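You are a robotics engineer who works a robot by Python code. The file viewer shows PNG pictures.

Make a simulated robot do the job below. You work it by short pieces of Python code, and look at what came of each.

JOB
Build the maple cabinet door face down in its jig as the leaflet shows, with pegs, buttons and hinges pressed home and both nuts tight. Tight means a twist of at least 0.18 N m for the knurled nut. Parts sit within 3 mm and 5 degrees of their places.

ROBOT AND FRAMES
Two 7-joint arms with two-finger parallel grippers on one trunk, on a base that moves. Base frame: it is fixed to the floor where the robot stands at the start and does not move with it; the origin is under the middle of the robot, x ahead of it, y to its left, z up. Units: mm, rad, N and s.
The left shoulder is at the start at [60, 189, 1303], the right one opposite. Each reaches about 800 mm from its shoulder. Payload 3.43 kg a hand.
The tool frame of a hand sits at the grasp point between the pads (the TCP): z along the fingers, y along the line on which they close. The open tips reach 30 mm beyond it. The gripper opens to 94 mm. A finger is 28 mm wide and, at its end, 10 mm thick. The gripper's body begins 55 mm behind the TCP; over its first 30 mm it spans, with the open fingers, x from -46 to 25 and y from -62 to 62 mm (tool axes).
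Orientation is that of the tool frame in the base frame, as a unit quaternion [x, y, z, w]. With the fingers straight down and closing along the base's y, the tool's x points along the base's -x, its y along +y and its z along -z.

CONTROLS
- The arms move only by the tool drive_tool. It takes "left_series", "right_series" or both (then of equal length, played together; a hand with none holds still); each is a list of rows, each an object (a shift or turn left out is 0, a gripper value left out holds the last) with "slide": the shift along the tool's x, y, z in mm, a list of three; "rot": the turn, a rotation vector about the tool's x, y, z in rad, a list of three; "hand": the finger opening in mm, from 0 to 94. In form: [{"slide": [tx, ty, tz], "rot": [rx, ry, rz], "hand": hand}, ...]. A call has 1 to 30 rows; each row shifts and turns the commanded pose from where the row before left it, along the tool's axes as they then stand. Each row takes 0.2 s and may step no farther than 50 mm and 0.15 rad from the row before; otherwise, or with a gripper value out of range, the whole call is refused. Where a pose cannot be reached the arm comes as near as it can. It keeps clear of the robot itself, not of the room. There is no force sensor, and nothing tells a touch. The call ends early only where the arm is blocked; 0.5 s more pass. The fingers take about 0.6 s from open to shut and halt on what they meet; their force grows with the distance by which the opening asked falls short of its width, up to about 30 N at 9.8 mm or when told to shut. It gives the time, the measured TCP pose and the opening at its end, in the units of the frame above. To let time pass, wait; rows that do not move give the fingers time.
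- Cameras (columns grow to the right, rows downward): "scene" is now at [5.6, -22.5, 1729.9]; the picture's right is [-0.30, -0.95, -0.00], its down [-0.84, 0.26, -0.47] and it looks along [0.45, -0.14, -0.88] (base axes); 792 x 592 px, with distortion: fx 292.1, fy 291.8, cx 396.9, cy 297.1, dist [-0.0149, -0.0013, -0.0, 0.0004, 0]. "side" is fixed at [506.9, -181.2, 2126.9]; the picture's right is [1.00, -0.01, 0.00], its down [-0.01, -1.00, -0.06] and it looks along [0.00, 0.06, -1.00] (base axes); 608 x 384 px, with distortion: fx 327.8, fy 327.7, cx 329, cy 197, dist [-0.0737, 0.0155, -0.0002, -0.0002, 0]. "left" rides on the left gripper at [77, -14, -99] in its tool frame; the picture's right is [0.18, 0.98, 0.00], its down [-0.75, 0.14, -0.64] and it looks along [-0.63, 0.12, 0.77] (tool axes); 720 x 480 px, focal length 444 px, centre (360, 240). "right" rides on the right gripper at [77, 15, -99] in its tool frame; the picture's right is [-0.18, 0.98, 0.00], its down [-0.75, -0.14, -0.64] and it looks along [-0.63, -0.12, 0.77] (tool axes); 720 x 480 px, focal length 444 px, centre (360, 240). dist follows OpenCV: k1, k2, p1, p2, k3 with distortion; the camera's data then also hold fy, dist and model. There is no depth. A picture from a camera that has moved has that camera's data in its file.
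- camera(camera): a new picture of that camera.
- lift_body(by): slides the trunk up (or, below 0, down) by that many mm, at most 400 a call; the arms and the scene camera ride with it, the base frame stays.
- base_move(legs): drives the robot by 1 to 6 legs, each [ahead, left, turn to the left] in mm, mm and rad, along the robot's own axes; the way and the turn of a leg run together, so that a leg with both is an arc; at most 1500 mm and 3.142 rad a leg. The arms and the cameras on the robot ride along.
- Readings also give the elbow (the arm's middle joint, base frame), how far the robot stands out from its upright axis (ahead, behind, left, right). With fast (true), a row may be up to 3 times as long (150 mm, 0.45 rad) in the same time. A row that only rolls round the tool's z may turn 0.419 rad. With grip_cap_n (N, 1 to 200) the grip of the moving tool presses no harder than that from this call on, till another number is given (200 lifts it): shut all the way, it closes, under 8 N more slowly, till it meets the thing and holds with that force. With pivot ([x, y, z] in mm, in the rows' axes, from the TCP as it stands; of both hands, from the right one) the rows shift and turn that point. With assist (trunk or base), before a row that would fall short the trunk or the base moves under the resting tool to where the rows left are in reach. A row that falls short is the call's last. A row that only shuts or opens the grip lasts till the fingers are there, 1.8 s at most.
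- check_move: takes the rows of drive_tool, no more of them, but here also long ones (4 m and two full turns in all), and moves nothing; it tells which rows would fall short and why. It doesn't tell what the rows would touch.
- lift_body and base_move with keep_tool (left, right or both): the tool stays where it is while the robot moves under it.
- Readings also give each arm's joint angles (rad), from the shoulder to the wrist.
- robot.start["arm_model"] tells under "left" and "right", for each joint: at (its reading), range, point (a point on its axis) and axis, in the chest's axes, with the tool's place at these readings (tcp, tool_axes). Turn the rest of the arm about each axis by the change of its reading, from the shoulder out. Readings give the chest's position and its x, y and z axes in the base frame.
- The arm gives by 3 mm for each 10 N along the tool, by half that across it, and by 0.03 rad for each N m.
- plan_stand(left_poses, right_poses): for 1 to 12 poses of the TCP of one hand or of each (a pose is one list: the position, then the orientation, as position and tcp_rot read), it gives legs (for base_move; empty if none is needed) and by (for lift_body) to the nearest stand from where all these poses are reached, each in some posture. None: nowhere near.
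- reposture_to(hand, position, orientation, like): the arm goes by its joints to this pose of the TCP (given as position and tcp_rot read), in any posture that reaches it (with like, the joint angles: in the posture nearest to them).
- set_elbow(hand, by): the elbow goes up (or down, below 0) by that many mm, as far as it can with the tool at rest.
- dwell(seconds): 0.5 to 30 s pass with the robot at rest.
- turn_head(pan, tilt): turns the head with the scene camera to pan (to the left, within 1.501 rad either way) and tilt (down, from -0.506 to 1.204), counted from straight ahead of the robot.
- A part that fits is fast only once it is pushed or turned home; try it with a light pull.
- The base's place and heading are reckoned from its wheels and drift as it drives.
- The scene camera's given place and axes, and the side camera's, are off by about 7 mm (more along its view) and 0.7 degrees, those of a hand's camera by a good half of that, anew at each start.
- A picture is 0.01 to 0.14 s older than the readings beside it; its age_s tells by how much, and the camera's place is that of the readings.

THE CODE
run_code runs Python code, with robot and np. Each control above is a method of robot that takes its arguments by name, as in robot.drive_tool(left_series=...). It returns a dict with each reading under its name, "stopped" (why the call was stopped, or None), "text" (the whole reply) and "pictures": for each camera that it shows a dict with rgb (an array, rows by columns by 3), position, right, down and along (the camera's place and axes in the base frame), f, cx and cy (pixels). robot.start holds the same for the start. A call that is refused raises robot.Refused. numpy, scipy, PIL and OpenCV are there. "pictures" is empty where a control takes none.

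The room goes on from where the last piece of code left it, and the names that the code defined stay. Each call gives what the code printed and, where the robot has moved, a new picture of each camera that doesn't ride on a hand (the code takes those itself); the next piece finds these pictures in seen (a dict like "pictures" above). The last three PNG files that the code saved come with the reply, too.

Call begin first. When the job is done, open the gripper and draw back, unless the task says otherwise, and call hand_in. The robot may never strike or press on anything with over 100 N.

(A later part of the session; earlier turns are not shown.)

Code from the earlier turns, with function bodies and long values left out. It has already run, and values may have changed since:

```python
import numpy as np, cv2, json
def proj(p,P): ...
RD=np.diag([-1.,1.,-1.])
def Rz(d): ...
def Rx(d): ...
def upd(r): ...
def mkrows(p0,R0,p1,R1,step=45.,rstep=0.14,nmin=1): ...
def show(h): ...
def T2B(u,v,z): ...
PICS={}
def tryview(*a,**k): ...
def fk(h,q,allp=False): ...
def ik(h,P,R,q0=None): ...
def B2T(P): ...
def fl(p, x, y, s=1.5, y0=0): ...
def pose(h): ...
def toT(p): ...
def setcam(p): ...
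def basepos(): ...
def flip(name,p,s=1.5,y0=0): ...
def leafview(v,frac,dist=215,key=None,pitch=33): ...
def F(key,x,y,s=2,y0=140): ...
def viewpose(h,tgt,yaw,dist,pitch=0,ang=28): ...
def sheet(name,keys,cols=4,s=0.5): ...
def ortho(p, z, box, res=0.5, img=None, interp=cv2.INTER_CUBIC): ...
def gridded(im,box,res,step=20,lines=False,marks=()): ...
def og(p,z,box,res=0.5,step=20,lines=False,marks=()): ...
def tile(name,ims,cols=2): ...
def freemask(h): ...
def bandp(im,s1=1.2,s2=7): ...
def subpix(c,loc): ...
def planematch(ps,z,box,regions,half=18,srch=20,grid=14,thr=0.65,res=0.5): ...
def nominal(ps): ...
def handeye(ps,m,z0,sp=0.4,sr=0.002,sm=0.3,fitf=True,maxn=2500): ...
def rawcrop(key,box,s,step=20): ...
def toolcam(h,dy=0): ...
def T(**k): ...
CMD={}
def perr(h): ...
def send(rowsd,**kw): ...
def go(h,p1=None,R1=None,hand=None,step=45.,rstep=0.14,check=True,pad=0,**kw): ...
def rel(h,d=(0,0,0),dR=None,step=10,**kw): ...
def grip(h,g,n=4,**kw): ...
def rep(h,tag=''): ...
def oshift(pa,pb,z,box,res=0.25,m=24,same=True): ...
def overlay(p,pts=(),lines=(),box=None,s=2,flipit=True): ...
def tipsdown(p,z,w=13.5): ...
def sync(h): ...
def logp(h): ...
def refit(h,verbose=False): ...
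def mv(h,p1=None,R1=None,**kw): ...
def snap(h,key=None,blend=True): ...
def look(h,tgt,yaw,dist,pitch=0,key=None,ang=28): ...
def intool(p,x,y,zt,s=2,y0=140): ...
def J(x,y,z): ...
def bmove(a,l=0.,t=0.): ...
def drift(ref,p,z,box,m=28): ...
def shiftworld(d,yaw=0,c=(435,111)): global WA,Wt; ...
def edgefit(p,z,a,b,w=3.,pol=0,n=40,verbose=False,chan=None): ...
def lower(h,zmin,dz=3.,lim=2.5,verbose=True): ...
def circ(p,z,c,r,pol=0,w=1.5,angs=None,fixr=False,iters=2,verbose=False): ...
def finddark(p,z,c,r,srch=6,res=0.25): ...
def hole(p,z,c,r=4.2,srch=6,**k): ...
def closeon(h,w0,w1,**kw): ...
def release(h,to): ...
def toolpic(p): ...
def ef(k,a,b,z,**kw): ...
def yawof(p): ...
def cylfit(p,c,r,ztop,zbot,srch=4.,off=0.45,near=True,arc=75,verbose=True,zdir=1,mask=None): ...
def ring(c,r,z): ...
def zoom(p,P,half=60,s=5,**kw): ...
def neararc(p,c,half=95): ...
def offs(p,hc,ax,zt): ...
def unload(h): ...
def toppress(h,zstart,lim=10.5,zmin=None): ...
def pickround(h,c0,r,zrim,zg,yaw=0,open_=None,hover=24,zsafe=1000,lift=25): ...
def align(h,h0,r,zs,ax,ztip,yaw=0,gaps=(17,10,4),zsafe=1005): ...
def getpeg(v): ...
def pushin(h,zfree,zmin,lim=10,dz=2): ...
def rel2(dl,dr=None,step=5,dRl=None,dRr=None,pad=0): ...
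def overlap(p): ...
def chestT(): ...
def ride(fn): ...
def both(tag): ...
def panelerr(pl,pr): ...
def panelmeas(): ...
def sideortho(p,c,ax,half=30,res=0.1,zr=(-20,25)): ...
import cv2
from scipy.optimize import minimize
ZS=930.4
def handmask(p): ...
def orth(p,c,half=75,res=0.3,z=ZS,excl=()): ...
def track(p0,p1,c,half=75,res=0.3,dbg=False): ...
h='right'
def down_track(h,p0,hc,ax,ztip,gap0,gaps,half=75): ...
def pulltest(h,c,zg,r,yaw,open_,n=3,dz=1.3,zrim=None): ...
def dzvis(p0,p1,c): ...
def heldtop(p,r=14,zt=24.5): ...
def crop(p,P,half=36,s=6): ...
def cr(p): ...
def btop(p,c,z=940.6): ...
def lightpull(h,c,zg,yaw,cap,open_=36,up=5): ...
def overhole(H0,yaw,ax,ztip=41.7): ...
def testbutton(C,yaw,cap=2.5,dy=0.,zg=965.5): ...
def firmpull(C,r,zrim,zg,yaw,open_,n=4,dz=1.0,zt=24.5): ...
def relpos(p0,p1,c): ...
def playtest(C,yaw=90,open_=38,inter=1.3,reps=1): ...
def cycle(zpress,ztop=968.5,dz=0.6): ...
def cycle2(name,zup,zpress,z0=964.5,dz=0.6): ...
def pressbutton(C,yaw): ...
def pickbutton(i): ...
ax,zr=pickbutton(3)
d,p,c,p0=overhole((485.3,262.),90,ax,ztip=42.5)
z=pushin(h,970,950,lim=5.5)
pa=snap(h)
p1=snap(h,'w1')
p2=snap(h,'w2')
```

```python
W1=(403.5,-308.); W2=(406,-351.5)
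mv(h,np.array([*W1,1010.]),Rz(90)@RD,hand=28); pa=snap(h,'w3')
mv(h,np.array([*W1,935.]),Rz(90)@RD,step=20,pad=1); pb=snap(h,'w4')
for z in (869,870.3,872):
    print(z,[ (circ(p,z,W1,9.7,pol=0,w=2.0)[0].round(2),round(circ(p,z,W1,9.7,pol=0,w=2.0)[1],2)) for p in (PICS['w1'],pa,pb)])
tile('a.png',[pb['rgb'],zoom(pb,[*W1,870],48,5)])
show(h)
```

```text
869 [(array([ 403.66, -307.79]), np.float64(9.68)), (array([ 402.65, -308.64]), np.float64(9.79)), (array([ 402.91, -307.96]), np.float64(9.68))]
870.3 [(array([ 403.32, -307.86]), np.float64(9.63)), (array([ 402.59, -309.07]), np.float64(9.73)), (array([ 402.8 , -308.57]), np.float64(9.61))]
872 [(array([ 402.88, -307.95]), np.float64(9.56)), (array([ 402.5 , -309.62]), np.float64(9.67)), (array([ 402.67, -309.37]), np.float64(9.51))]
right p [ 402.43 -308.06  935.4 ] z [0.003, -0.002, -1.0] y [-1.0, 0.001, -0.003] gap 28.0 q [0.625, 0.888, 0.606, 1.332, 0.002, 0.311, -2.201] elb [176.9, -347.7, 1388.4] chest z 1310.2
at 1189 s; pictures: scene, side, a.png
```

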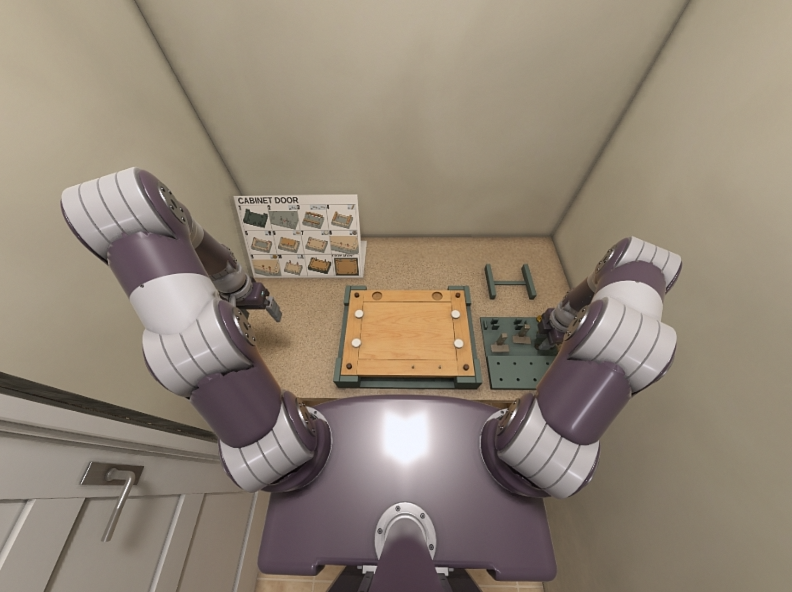

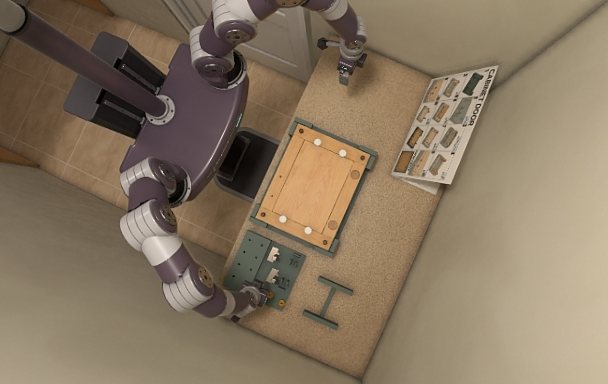

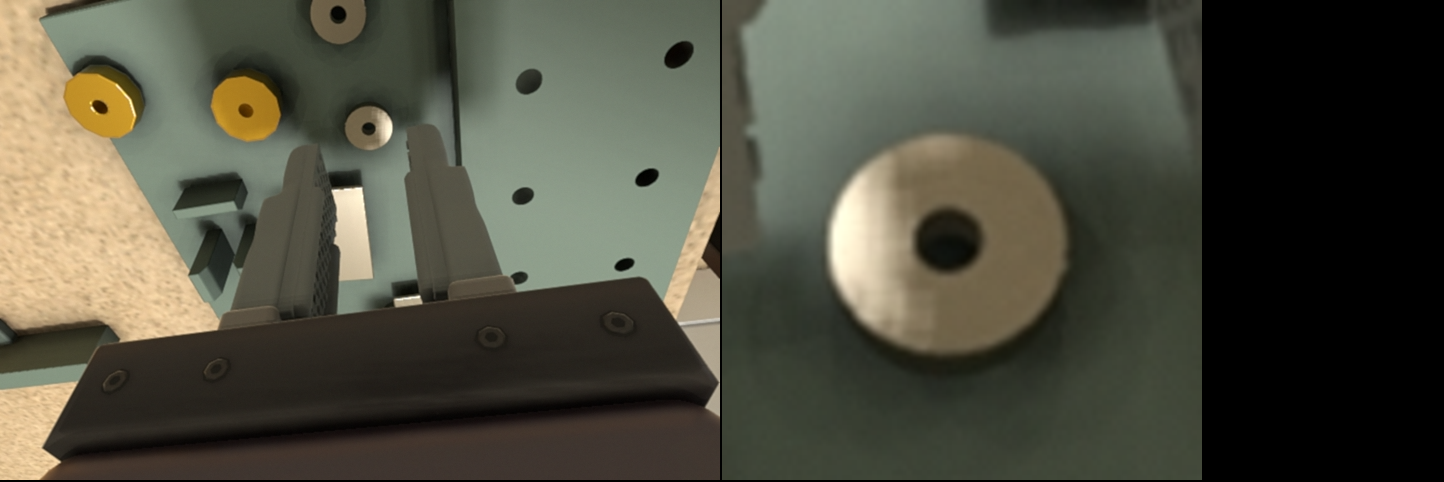

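```python
def pickwasher(W,yaw=90):
    p=snap(h); c,r_,e=circ(p,870.3,W,9.65,pol=0,w=2.0); d=np.r_[c,0]-p['tp']; d[2]=0; print('corr',d.round(2),round(r_,2)); assert np.linalg.norm(d)<4 and abs(r_-9.65)<0.5
    rel(h,d+[0,0,912-CMD[h][0][2]],step=8); p=snap(h,'w5'); c,r_,e=circ(p,870.3,c,9.65,pol=0,w=2.0); d=np.r_[c,0]-p['tp']; d[2]=0; print('corr',d.round(2),round(r_,2)); assert np.linalg.norm(d)<2.5
    rel(h,d*0.8+[0,0,-8],step=4)
    t=lower(h,896,dz=1.2,lim=1.6); zt=pose(h)[0][2]; print('touch',t,zt)
    rel(h,(0,0,zt+0.2-CMD[h][0][2]),step=2)
    g=closeon(h,25,19.3); pg=snap(h,'w6'); rep(h,'grasp'); return g,pg
g,pg=pickwasher(W1)
tile('a.png',[PICS['w5']['rgb'],pg['rgb']])
```

```text
corr [-0.09 -0.54  0.  ] 9.61
corr [ 0.32 -0.61  0.  ] 9.6
  z cmd 902.8 meas 902.6 [-1.25 -0.41] [-2. -3. -1.] 28.0
  z cmd 901.6 meas 900.4 [-0.93 -0.37] [-3. -0. -1.] 28.0
  z cmd 900.4 meas 900.1 [-1.85 -1.02] [-2. -3. -1.] 28.0
  z cmd 899.2 meas 897.7 [-0.29  0.14] [-2. -3. -1.] 28.0
  z cmd 898.0 meas 897.5 [-0.38  0.1 ] [-2. -3. -1.] 28.0
  z cmd 896.8 meas 897.5 [-0.38  0.1 ] [-1. -1. -1.] 28.0
  z cmd 896.0 meas 897.5 [-0.38  0.1 ] [-1. -1. -1.] 28.0
touch False 897.5
grasp right cmd [ 403.54 -309.03  897.7 ] err [-0.21 -0.04 -0.2 ] mrad [-0.9 -1.5 -0.7] gap 16.7 chest 1309.7
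at 1197 s; pictures: scene, side, a.png
```

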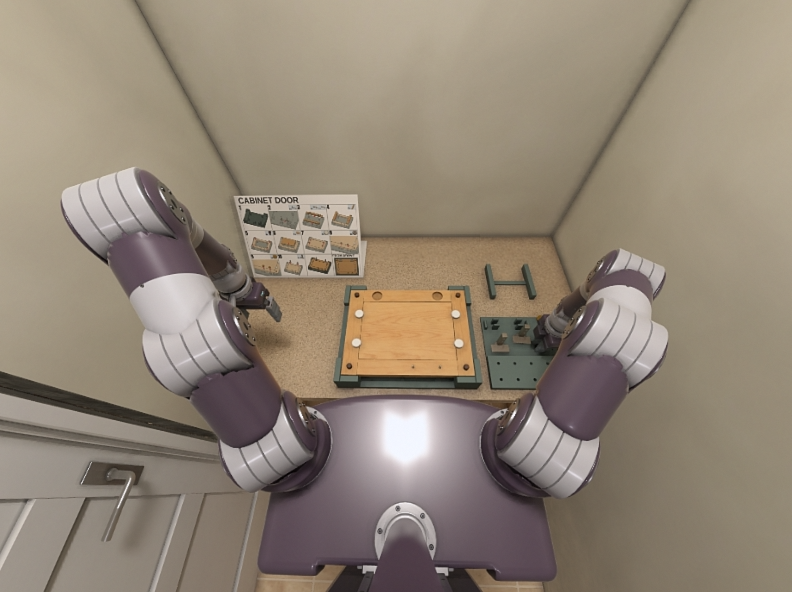

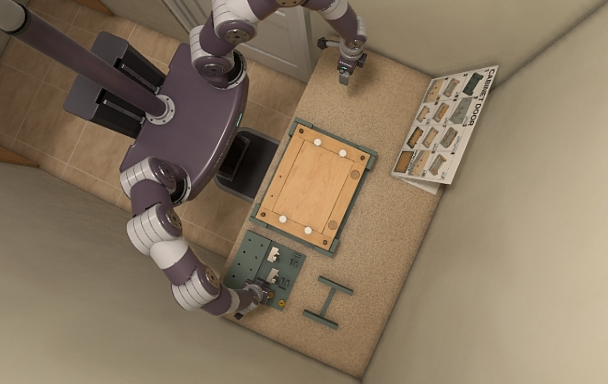

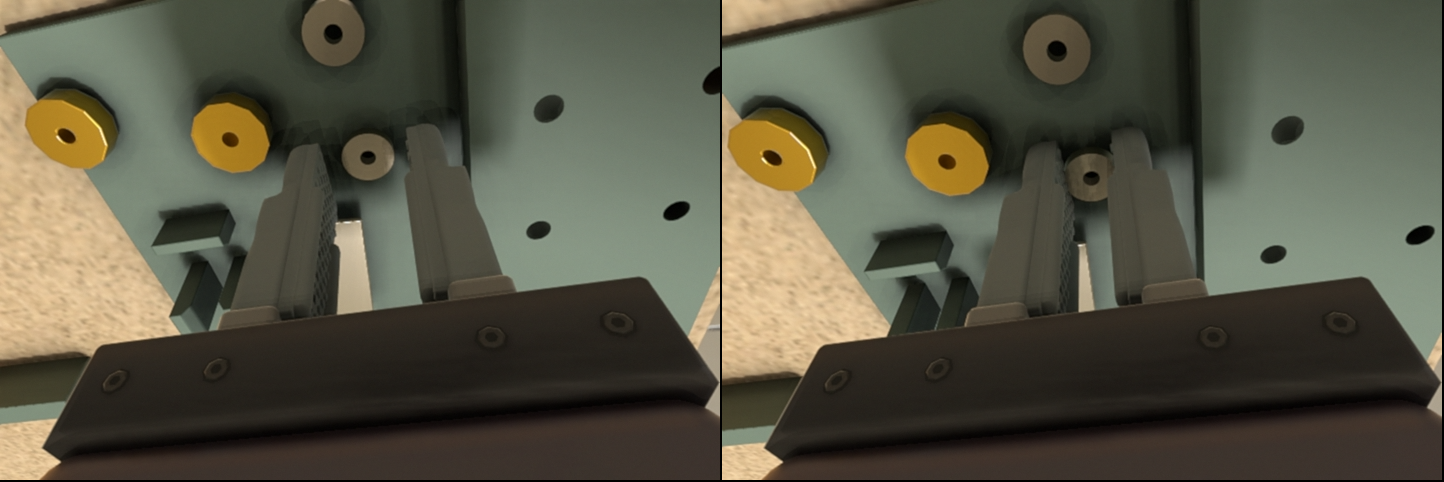

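```python
rel(h,(0,0,12),step=3); rel(h,(0,0,1005-CMD[h][0][2]),step=20); rep(h)
pw=snap(h,'w7'); tq=toolpic(pw)
for zt in (27,28,29,30):
    a=circ(tq,zt,(0,0),9.65,pol=0,w=2.0,angs=np.r_[np.arange(-45,46,5.),np.arange(140,221,5.)]); b=circ(tq,zt,(0,0),2.8,pol=1,w=1.5)
    print(zt,a[0].round(2),round(a[1],2),round(a[2],2),'hole',b[0].round(2),round(b[1],2),round(b[2],2))
mv(h,np.array([380,-120,1030.]),Rz(90)@RD)
mv(h,np.array([312,91,1005.]),Rz(90)@RD,pad=1); ps=snap(h,'st1')
tile('a.png',[zoom(tq,[0,0,28],48,5),ps['rgb']])
```

```text
right cmd [ 403.54 -309.03 1005.  ] err [ 0.03 -1.03 -0.7 ] mrad [-0.4  3.  -0.7] gap 16.7 chest 1309.6
27 [1.71 0.55] 10.43 0.12 hole [0.46 0.05] 2.81 0.08
28 [1.14 0.46] 10.53 0.13 hole [-0.15 -0.05] 2.84 0.1
29 [0.52 0.38] 10.62 0.12 hole [-0.79 -0.16] 2.84 0.1
30 [-0.08  0.27] 10.7 0.13 hole [-1.11 -0.26] 3.06 0.19
at 1203 s; pictures: scene, side, a.png
```

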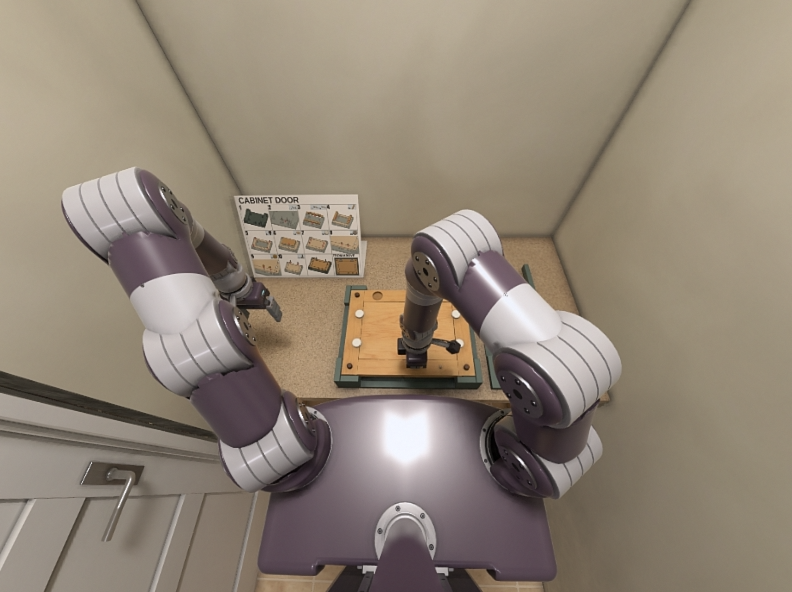

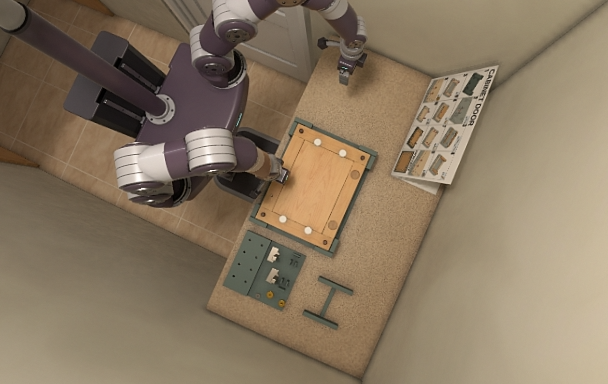

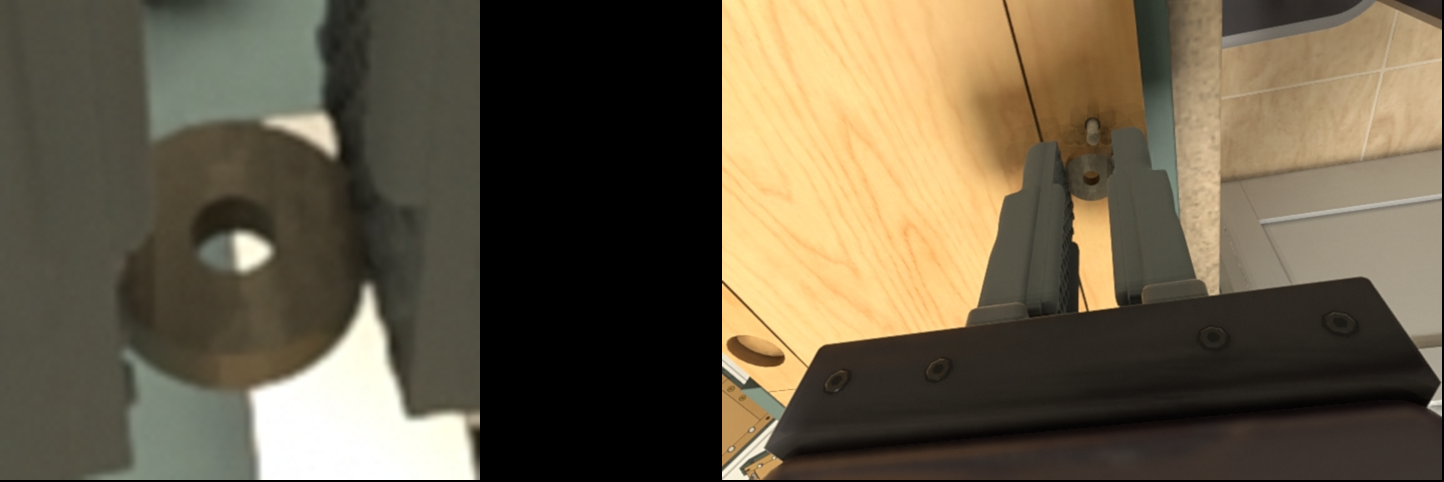

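```python
def studlines(c,ztop=945.5,r=2.5):
    return [ring(c,r,ztop-2.5),ring(c,3.35,ZS)]
tile('a.png',[zoom(ps,[312,91,938],24,10),np.array(og(ps,943,(300,324,76,104),res=0.06,step=2))])
print(ps['position'],ps['tp'])
hc,rr,e=circ(ps,ZS,(312,91),3.35,pol=1,w=2.5,angs=neararc(ps,(312,91),80)); print(hc,rr,e)
```

```text
[ 299.1    10.74 1107.91] [ 311.98   90.79 1005.28]
[311.17  93.33] 3.3430850329591184 0.04341587438131311
at 1203 s; pictures: a.png
```

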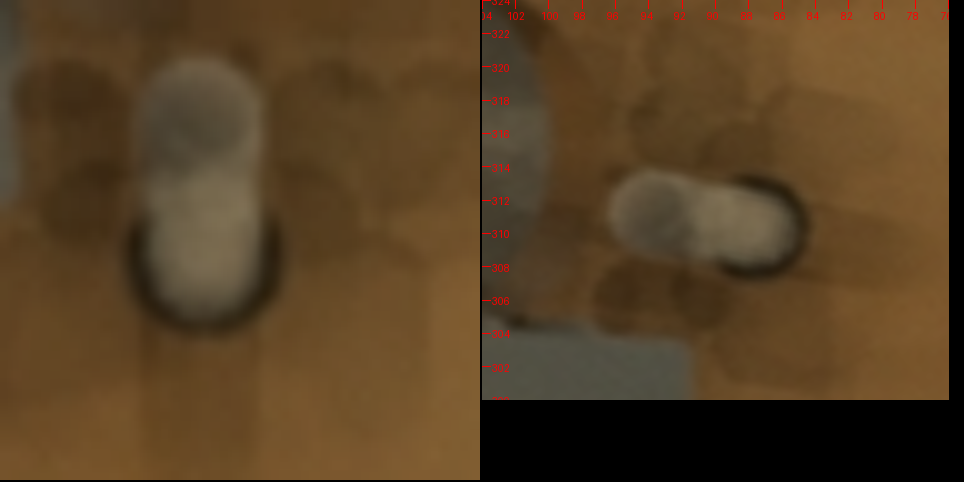

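```python
def overstud(hc,ax,zt,zs=(992,984,980.5),p=None):
    p=p or snap(h); ims=[]
    for k,z in enumerate(zs):
        hc,rr,e=circ(p,ZS,hc,3.35,pol=1,w=1.6,angs=neararc(p,hc,75),fixr=True)
        d=offs(p,hc,ax,zt); print(' off',d[:2].round(2),'fit',round(e,2)); assert np.linalg.norm(d)<4 and e<0.2
        rel(h,d*(1 if k==0 else .8)+[0,0,z-CMD[h][0][2]],step=4); p=snap(h)
        ims.append(zoom(p,[*hc,940],36,6))
    hc,rr,e=circ(p,ZS,hc,3.35,pol=1,w=1.6,angs=neararc(p,hc,60),fixr=True)
    d=offs(p,hc,ax,zt); print(' final off',d[:2].round(2),'fit',round(e,2)); ims.append(zoom(p,[*hc,940],36,6,lines=[ring(hc,3.35,ZS)]))
    return d,hc,ims
AXW=(-0.15,-0.05)
d,hc,ims=overstud(hc,AXW,28,p=ps)
tile('a.png',ims[1:],cols=3); rep(h)
```

```text
off [-0.78  2.4 ] fit 0.04
 off [-0.68 -0.34] fit 0.04
 off [ 0.67 -0.13] fit 0.11
 final off [-0.75 -1.29] fit 0.21
 right cmd [311.21  92.99 980.5 ] err [ 1.16  0.79 -1.1 ] mrad [-3.4  1.9 -0.9] gap 16.7 chest 1309.7
at 1206 s; pictures: scene, side, a.png
```

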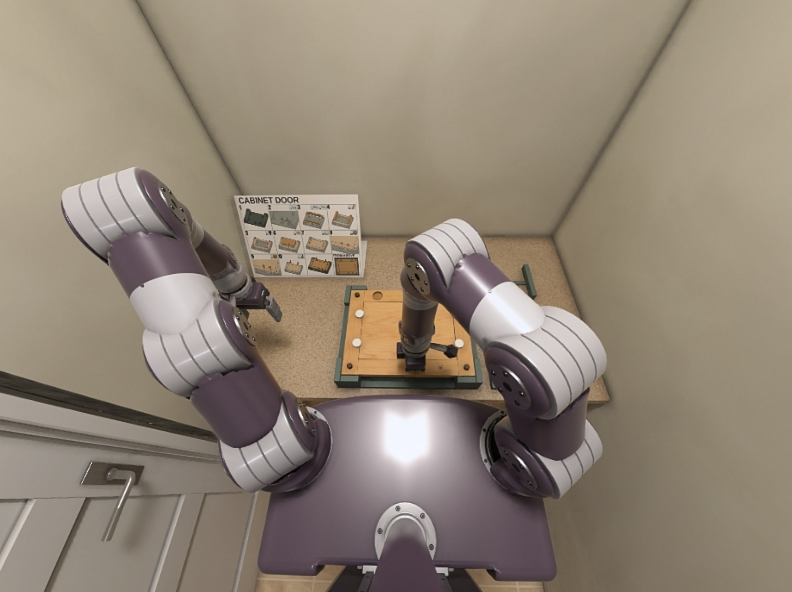

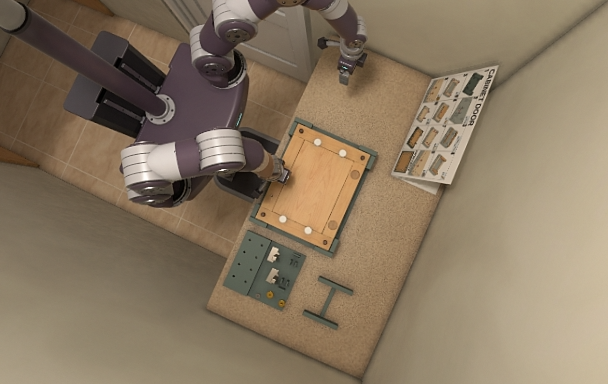

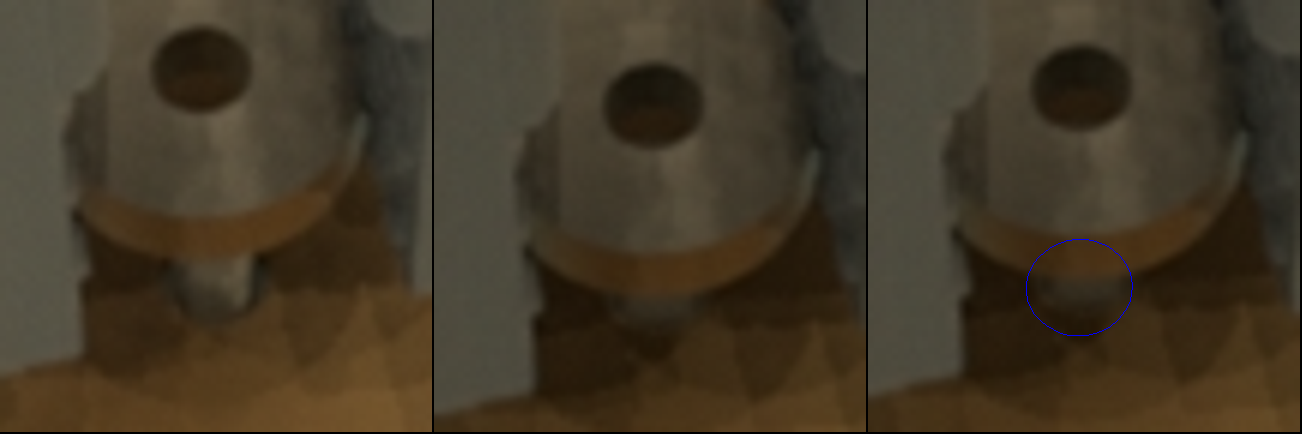

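```python
p=snap(h); HS=np.array([311.17,93.35])
c,q=track(ps,p,HS); print(offs(p,c,AXW,28))
c,q=track(ps,p,HS,half=100); print(offs(p,c,AXW,28))
g=lambda im:np.clip(255*(im/110.)**0.8,0,255).astype(np.uint8)
tile('a.png',[g(zoom(p,[*c,940],36,6,lines=[ring(c,3.35,ZS)])),g(zoom(p,[*c,940],36,6))])
```

```text
track shift [ 0.67 -0.36] scale%% -1.04 ncc 0.97
[0.14 0.05 0.  ]
  track shift [0.48 0.13] scale%% 0.0 ncc 0.98
[-0.14  0.04  0.  ]
at 1206 s; pictures: a.png
```

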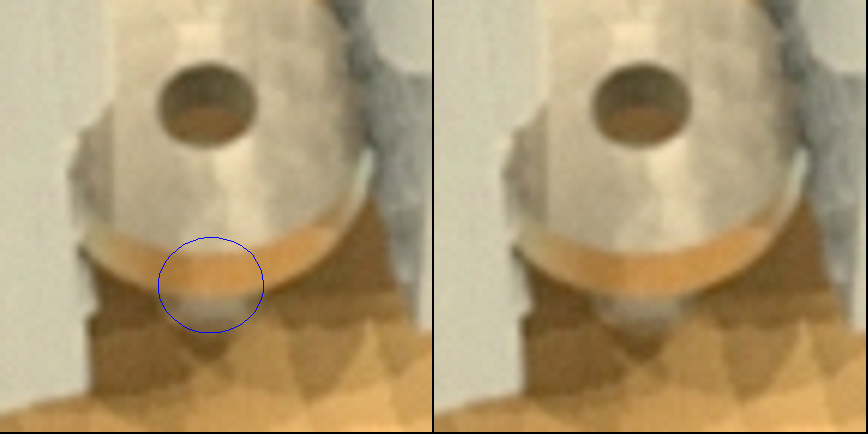

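```python
gam=lambda im:np.clip(255*(im/130.)**0.8,0,255).astype(np.uint8)
ims=[]
for i in range(5):
    rel(h,(0,0,-1.6),step=2); p=snap(h); e=perr(h)[0]; print(round(CMD[h][0][2],1),e.round(1))
    ims.append(gam(zoom(toolpic(p),[0,0,29],32,6)))
    if e[2]>2.2: break
tile('a.png',ims,cols=3)
```

```text
978.9 [ 0.5 -0.2  0.1]
977.3 [ 1.   0.1 -0.5]
975.7 [ 0.7 -0.1 -0.9]
974.1 [0.7 0.1 1.3]
972.5 [ 0.7  0.7 -1.3]
at 1209 s; pictures: scene, side, a.png
```

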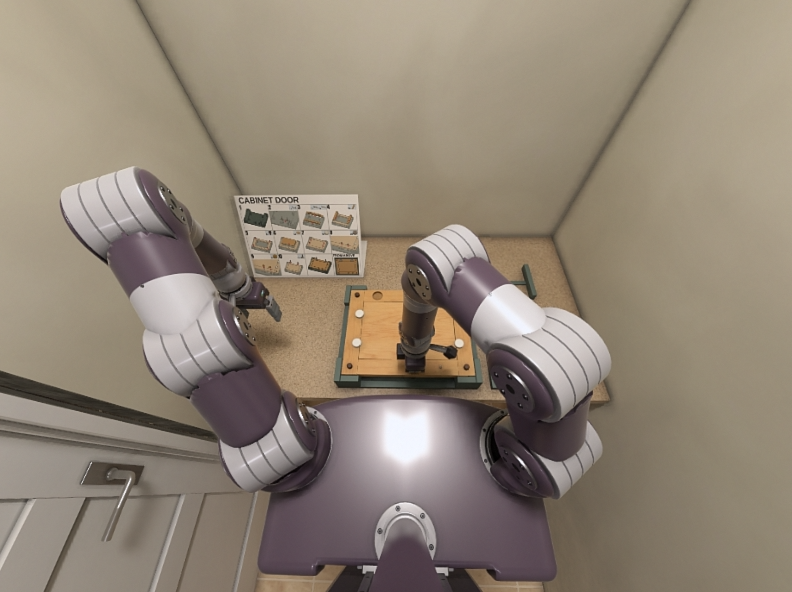

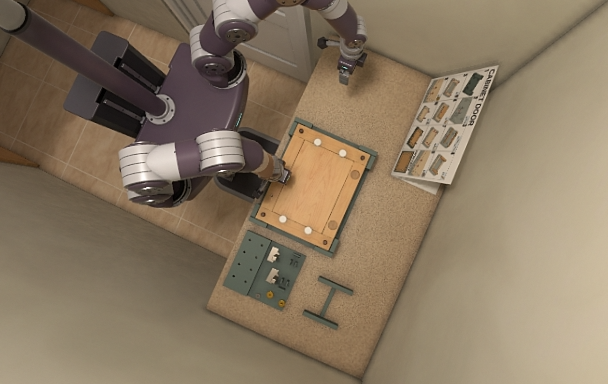

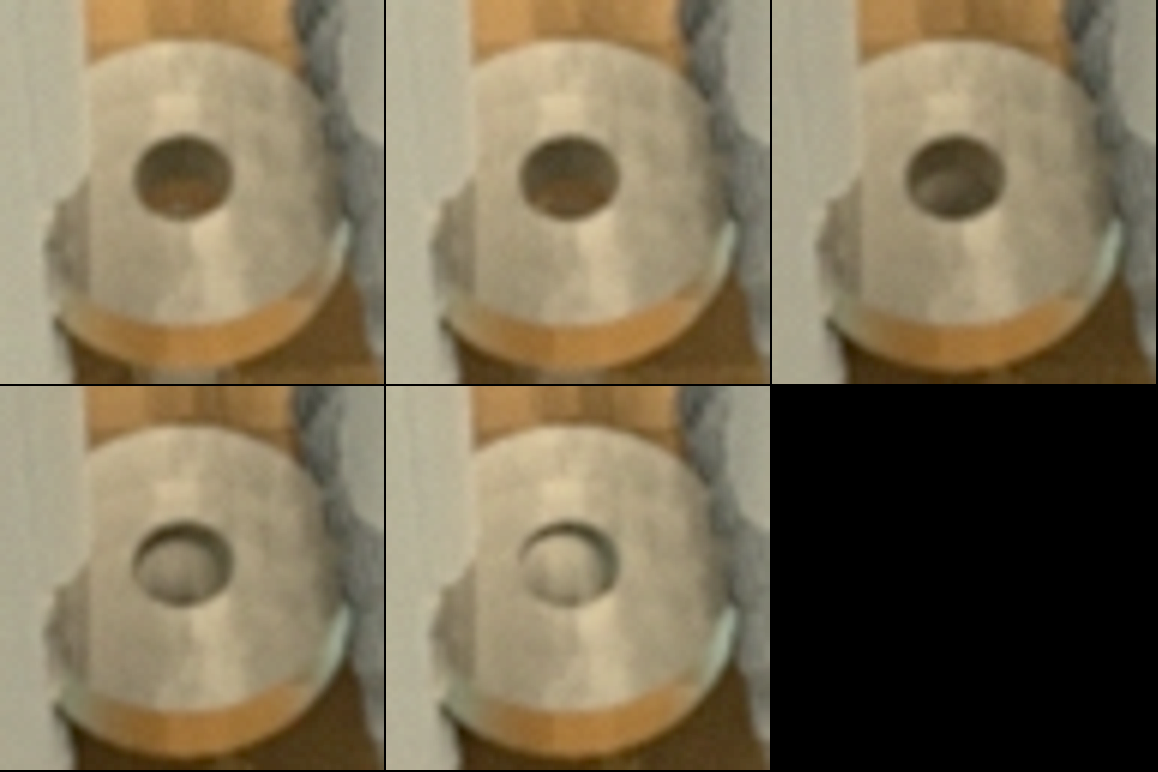

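```python
t=lower(h,964.8,dz=2,lim=2.2); release(h,30); rel(h,(0,0,40),step=8); pa=snap(h,'wa1')
mv(h,np.array([380,-120,1030.]),Rz(90)@RD,hand=28); mv(h,np.array([*W2,1010.]),Rz(90)@RD); mv(h,np.array([*W2,935.]),Rz(90)@RD,step=20,pad=1)
g_,pg=pickwasher((405.3,-352))
tile('a.png',[pa['rgb'],pg['rgb']])
```

```text
z cmd 970.5 meas 969.6 [1.06 0.52] [-3.  2. -1.] 16.7
  z cmd 968.5 meas 969.0 [0.98 0.7 ] [-3.  2. -1.] 16.7
  z cmd 966.5 meas 965.4 [-0.02 -0.96] [-3.  2. -1.] 16.7
  z cmd 964.8 meas 964.6 [-0.05  0.78] [-2.  1. -1.] 16.7
corr [-0.91 -0.44  0.  ] 9.6
corr [ 0.08 -0.47  0.  ] 9.49
  z cmd 902.8 meas 901.9 [-1.98 -1.07] [ 2. -1.  1.] 27.5
  z cmd 901.6 meas 901.8 [-0.2  -0.14] [ 2. -1.  1.] 27.5
  z cmd 900.4 meas 899.6 [-0.58 -0.76] [ 2. -1.  1.] 27.5
  z cmd 899.2 meas 899.1 [-0.83 -1.42] [ 2. -1.  1.] 27.5
  z cmd 898.0 meas 897.4 [ 0.54 -0.79] [ 2. -1.  1.] 27.5
  z cmd 896.8 meas 897.4 [ 0.59 -0.66] [-0.  0.  1.] 27.4
  z cmd 896.0 meas 897.4 [ 0.59 -0.66] [-0.  0.  1.] 27.2
touch False 897.4
grasp right cmd [ 405.12 -352.34  897.6 ] err [ 1.07 -0.99 -0.2 ] mrad [-0.   0.1  0.8] gap 17.7 chest 1302.4
at 1228 s; pictures: scene, side, a.png
```

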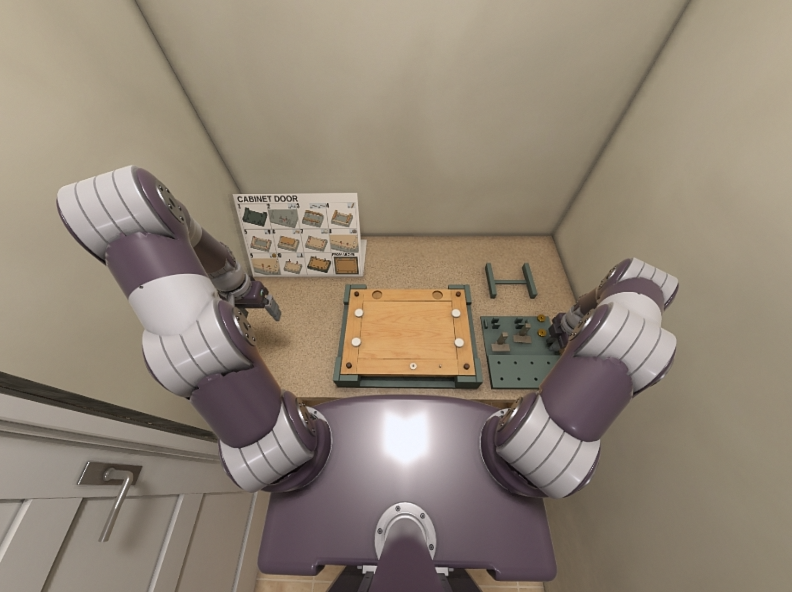

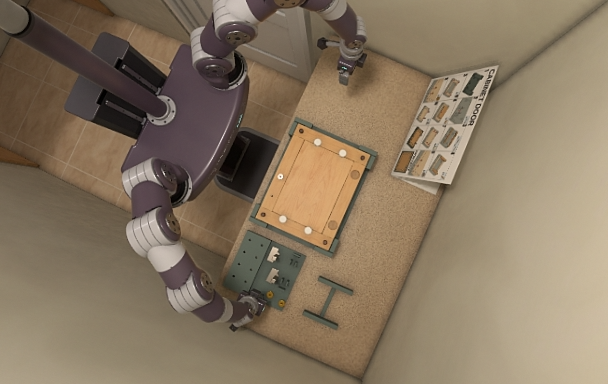

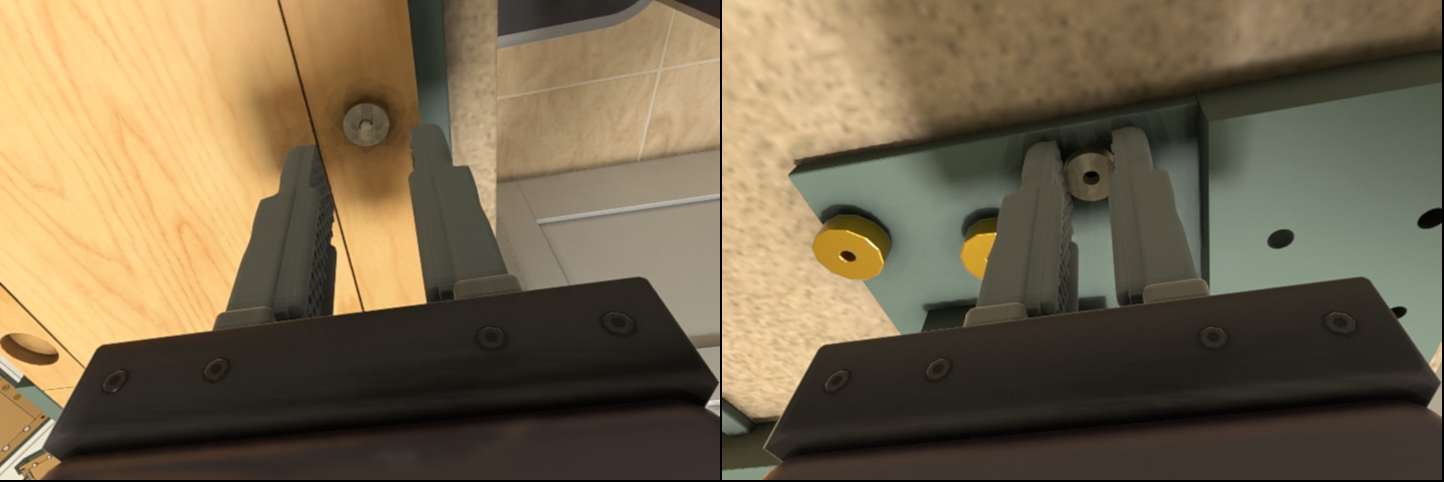

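```python
rel(h,(0,0,12),step=3); rel(h,(0,0,1005-CMD[h][0][2]),step=20); rep(h)
pw=snap(h,'w7'); tq=toolpic(pw); b=circ(tq,28,(0,0),2.8,pol=1,w=1.5); print(b); AXW=b[0]
mv(h,np.array([380,-120,1030.]),Rz(90)@RD)
mv(h,np.array([311,16.3,1005.]),Rz(90)@RD,pad=1); ps2=snap(h,'st2')
hc,rr,e=circ(ps2,ZS,(311,16.3),3.35,pol=1,w=2.5,angs=neararc(ps2,(311,16.3),80)); print(hc,rr,e); assert abs(rr-3.35)<0.4 and e<0.15
HS2=hc.copy()
im0=np.array(og(ps2,943,(300,324,2,30),res=0.06,step=2))
d,p,c=down_track(h,ps2,hc,AXW,28,1005,(992,984,980.5),half=100)
tile('a.png',[im0,gam(zoom(p,[*c,940],36,6,lines=[ring(c,3.35,ZS)]))])
```

```text
right cmd [ 405.12 -352.34 1005.  ] err [-1.26  0.47 -0.7 ] mrad [2.8 0.7 3.6] gap 17.7 chest 1302.9
(array([ 0.1 , -0.02]), np.float64(2.8770015910187974), np.float64(0.0397751942274418))
[312.31  16.21] 3.411960535254992 0.05399694676912059
 off [ 0.49 -0.61]
  track shift [-1.12  0.95] scale%% 1.08 ncc 0.98
 off [-0.45  0.79]
  track shift [-1.68  0.43] scale%% 0.92 ncc 0.98
 off [-0.9  -0.22]
  track shift [-1.05 -0.3 ] scale%% 0.22 ncc 0.97
 final off [ 0.49 -0.36] z 980.0
at 1237 s; pictures: scene, side, a.png
```

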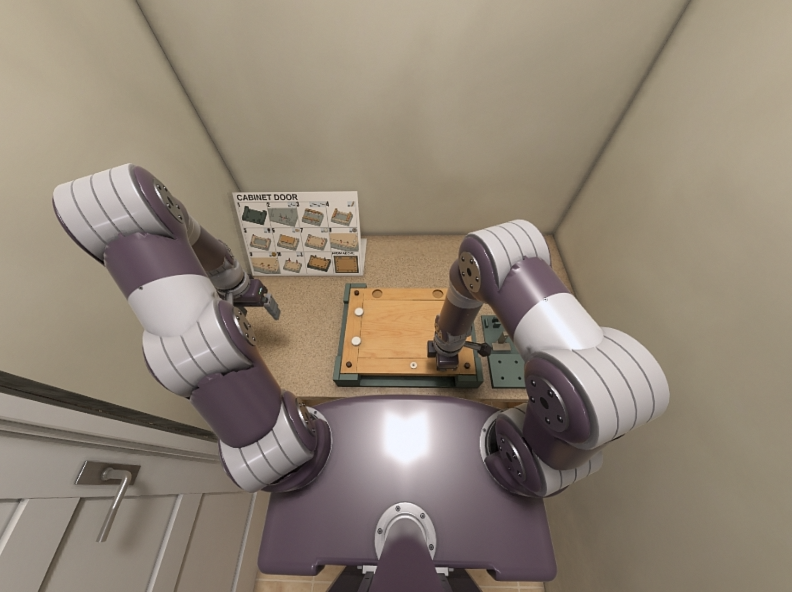

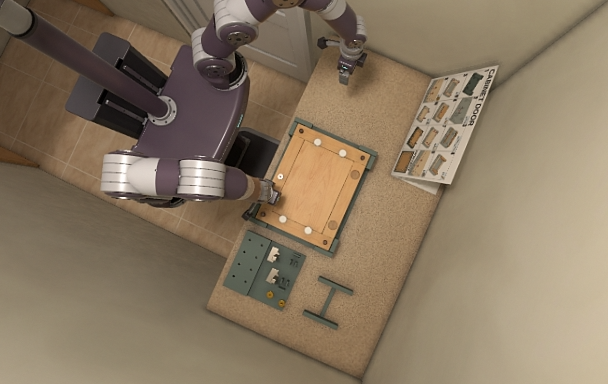

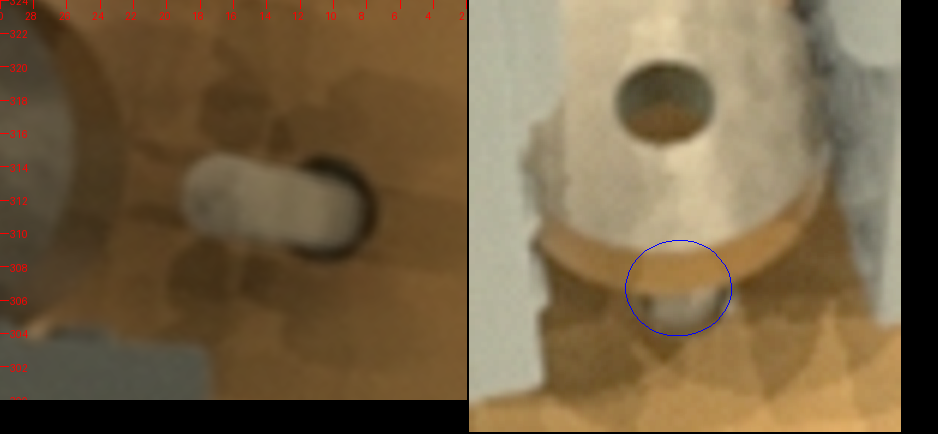

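```python
ims=[]
rel(h,d*0.7+[0,0,-1.6],step=2)
for i in range(4):
    rel(h,(0,0,-1.6),step=2); p=snap(h); e=perr(h)[0]; print(round(CMD[h][0][2],1),e.round(1))
    ims.append(gam(zoom(toolpic(p),[0,0,29],32,6)))
    if e[2]>2.2: break
tile('a.png',ims,cols=3)
```

```text
977.3 [1.1 1.4 0.8]
975.7 [-0.3  0.3  0.8]
974.1 [ 0.5  0.4 -0.3]
972.5 [0.9 0.2 0. ]
at 1240 s; pictures: scene, side, a.png
```

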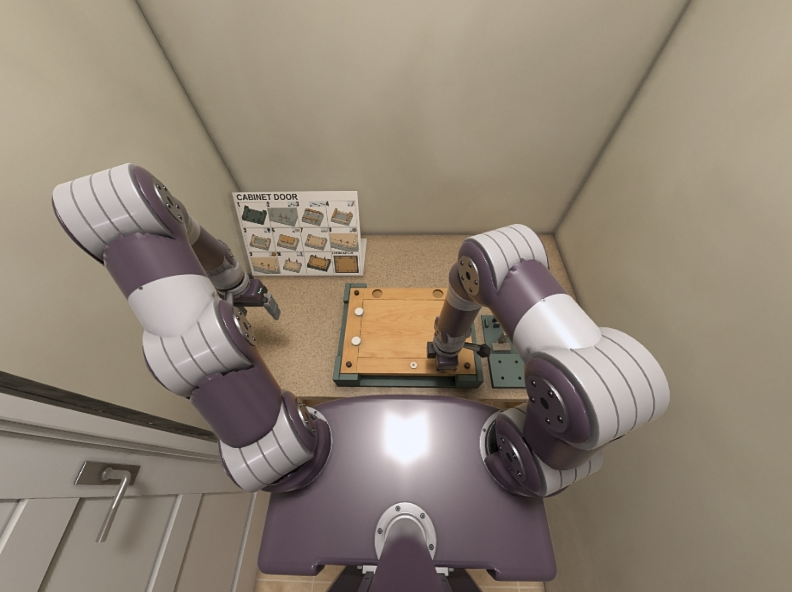

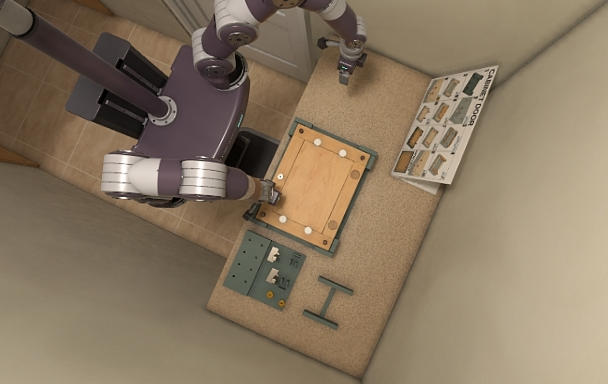

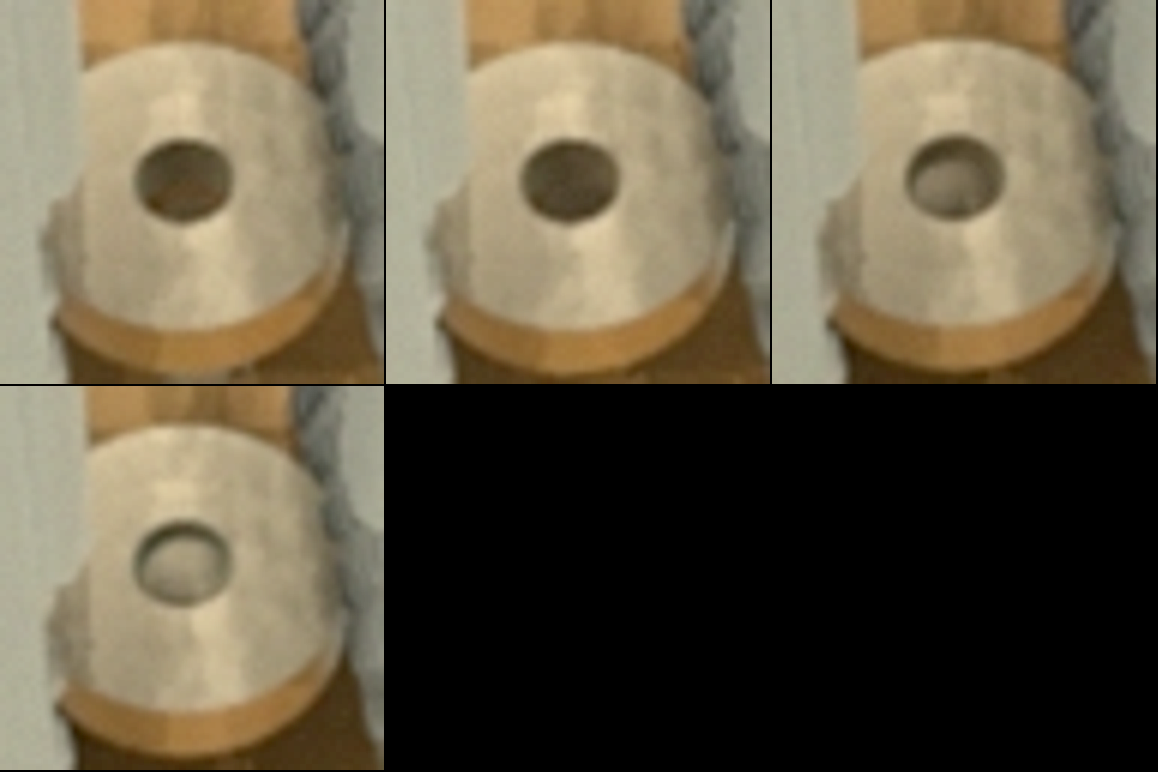

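```python
t=lower(h,964.8,dz=2,lim=2.2,verbose=False); print(t,pose(h)[0]); release(h,30); rel(h,(0,0,40),step=8); pa=snap(h,'wa2')
mv(h,np.array([380,-120,1030.]),Rz(90)@RD,hand=38)
N1=(446,-327.)
mv(h,np.array([*N1,1010.]),Rz(90)@RD); mv(h,np.array([*N1,935.]),Rz(90)@RD,step=20,pad=1); pb=snap(h,'n1')
tile('a.png',[pa['rgb'],pb['rgb']])
tile('b.png',[np.array(og(pb,877,(425,467,-348,-306),res=0.08,step=5)),zoom(pb,[*N1,874],52,5)])
```

```text
False [310.39  16.25 965.6 ]
at 1251 s; pictures: scene, side, a.png, b.png
```

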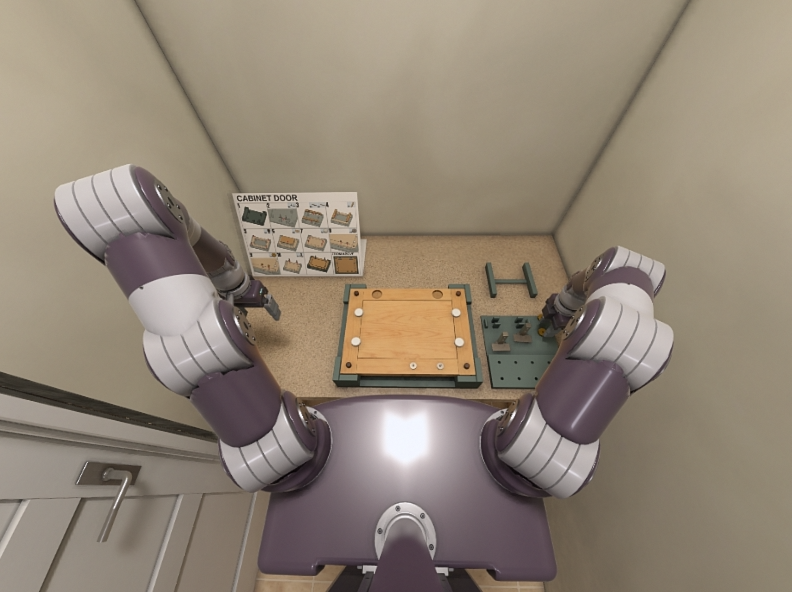

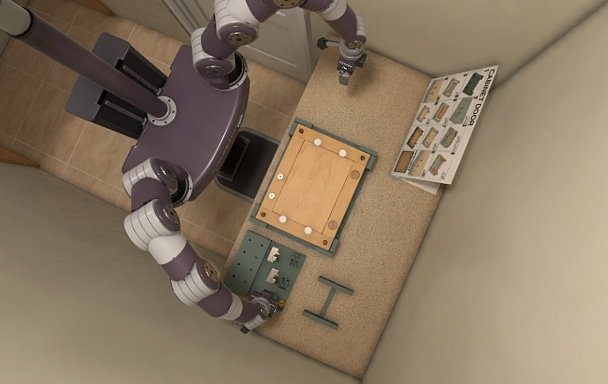

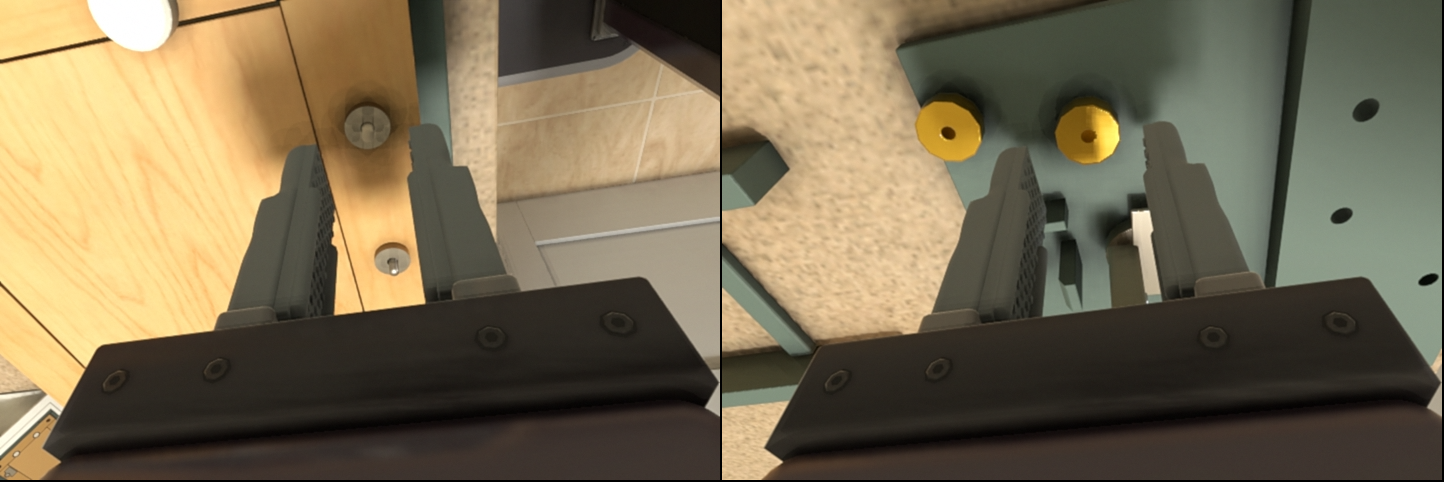

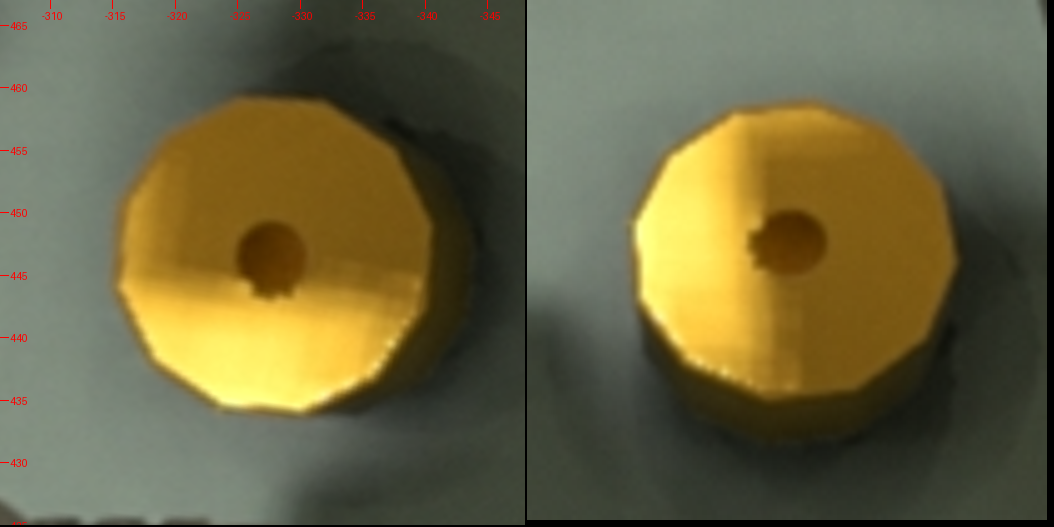

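```python
def polyfit12(p,z,c,r=12.6):
    "centre and flat direction (deg, mod 30) of the nut's top face"
    g=cv2.GaussianBlur(p['rgb'].astype(np.float32),(0,0),0.7); col=(g[...,0]-g[...,2])
    def score(x):
        P=[];Q=[]
        for k in range(12):
            a=np.radians(x[2]+30*k); n=np.array([np.cos(a),np.sin(a)]); t=np.array([-n[1],n[0]])
            for s in (-2.6,-1.3,0,1.3,2.6): P.append(x[:2]+n*(x[3]-0.5)+t*s); Q.append(x[:2]+n*(x[3]+0.5)+t*s)
        uv=proj(p,np.c_[np.array(P+Q),np.full(120,z)]).astype(np.float32)
        v=cv2.remap(col,uv[None,:,0],uv[None,:,1],cv2.INTER_LINEAR)[0]; return -np.mean(np.sqrt(np.clip(v[:60]-v[60:],0,None)+1))
    best=min((score(np.array([c[0]+i,c[1]+j,a,r])),i,j,a) for i in np.arange(-2,2.1,.67) for j in np.arange(-2,2.1,.67) for a in range(-15,15,5))
    x0=np.array([c[0]+best[1],c[1]+best[2],best[3],r])
    o=minimize(score,x0,method='Nelder-Mead',options=dict(xatol=0.02,fatol=1e-3,initial_simplex=np.vstack([x0,x0+np.diag([.4,.4,3,.3])])))
    return o.x
def picknut(N,zt=876):
    p=snap(h); x=polyfit12(p,zt,N); print('nut',x.round(2)); yaw=90+((x[2]+15)%30-15)
    d=np.r_[x[:2],0]-p['tp']; d[2]=0; assert np.linalg.norm(d)<4
    go(h,CMD[h][0]+d+[0,0,916-CMD[h][0][2]],Rz(yaw)@RD,hand=35,step=8,pad=1)
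    p=snap(h,'n2'); x=polyfit12(p,zt,x[:2]); d=np.r_[x[:2],0]-p['tp']; d[2]=0; print('nut',x.round(2),'corr',d.round(2)); assert np.linalg.norm(d)<2.5
    rel(h,d*0.8+[0,0,-8],step=4); rel(h,(0,0,898.8-CMD[h][0][2]),step=3)
    g=closeon(h,31,25.2); pg=snap(h,'n3'); rep(h,'grasp'); assert 21<g<27
    rel(h,(0,0,14),step=3); rel(h,(0,0,1005-CMD[h][0][2]),step=20); return snap(h,'n4')
pn=picknut((446.4,-327.5))
tq=toolpic(pn)
for zt in (21,22,23,24): 
    b=circ(tq,zt,(0,0),2.8,pol=1,w=1.8); print(zt,b[0].round(2),round(b[1],2),round(b[2],2))
tile('a.png',[pn['rgb'],gam(zoom(tq,[0,0,25],56,4))])
```

```text
nut [ 446.69 -327.36   -2.98   12.53]
nut [ 447.42 -328.83   -3.6    12.51] corr [ 0.66 -0.97  0.  ]
grasp right cmd [ 447.37 -328.07  898.8 ] err [-0.34  0.35  0.1 ] mrad [ 9.5  3.3 -2.7] gap 24.4 chest 1300.3
21 [0.98 0.06] 2.76 0.03
22 [ 0.33 -0.04] 2.78 0.04
23 [-0.31 -0.15] 2.8 0.04
24 [-0.94 -0.26] 2.82 0.03
at 1258 s; pictures: scene, side, a.png
```

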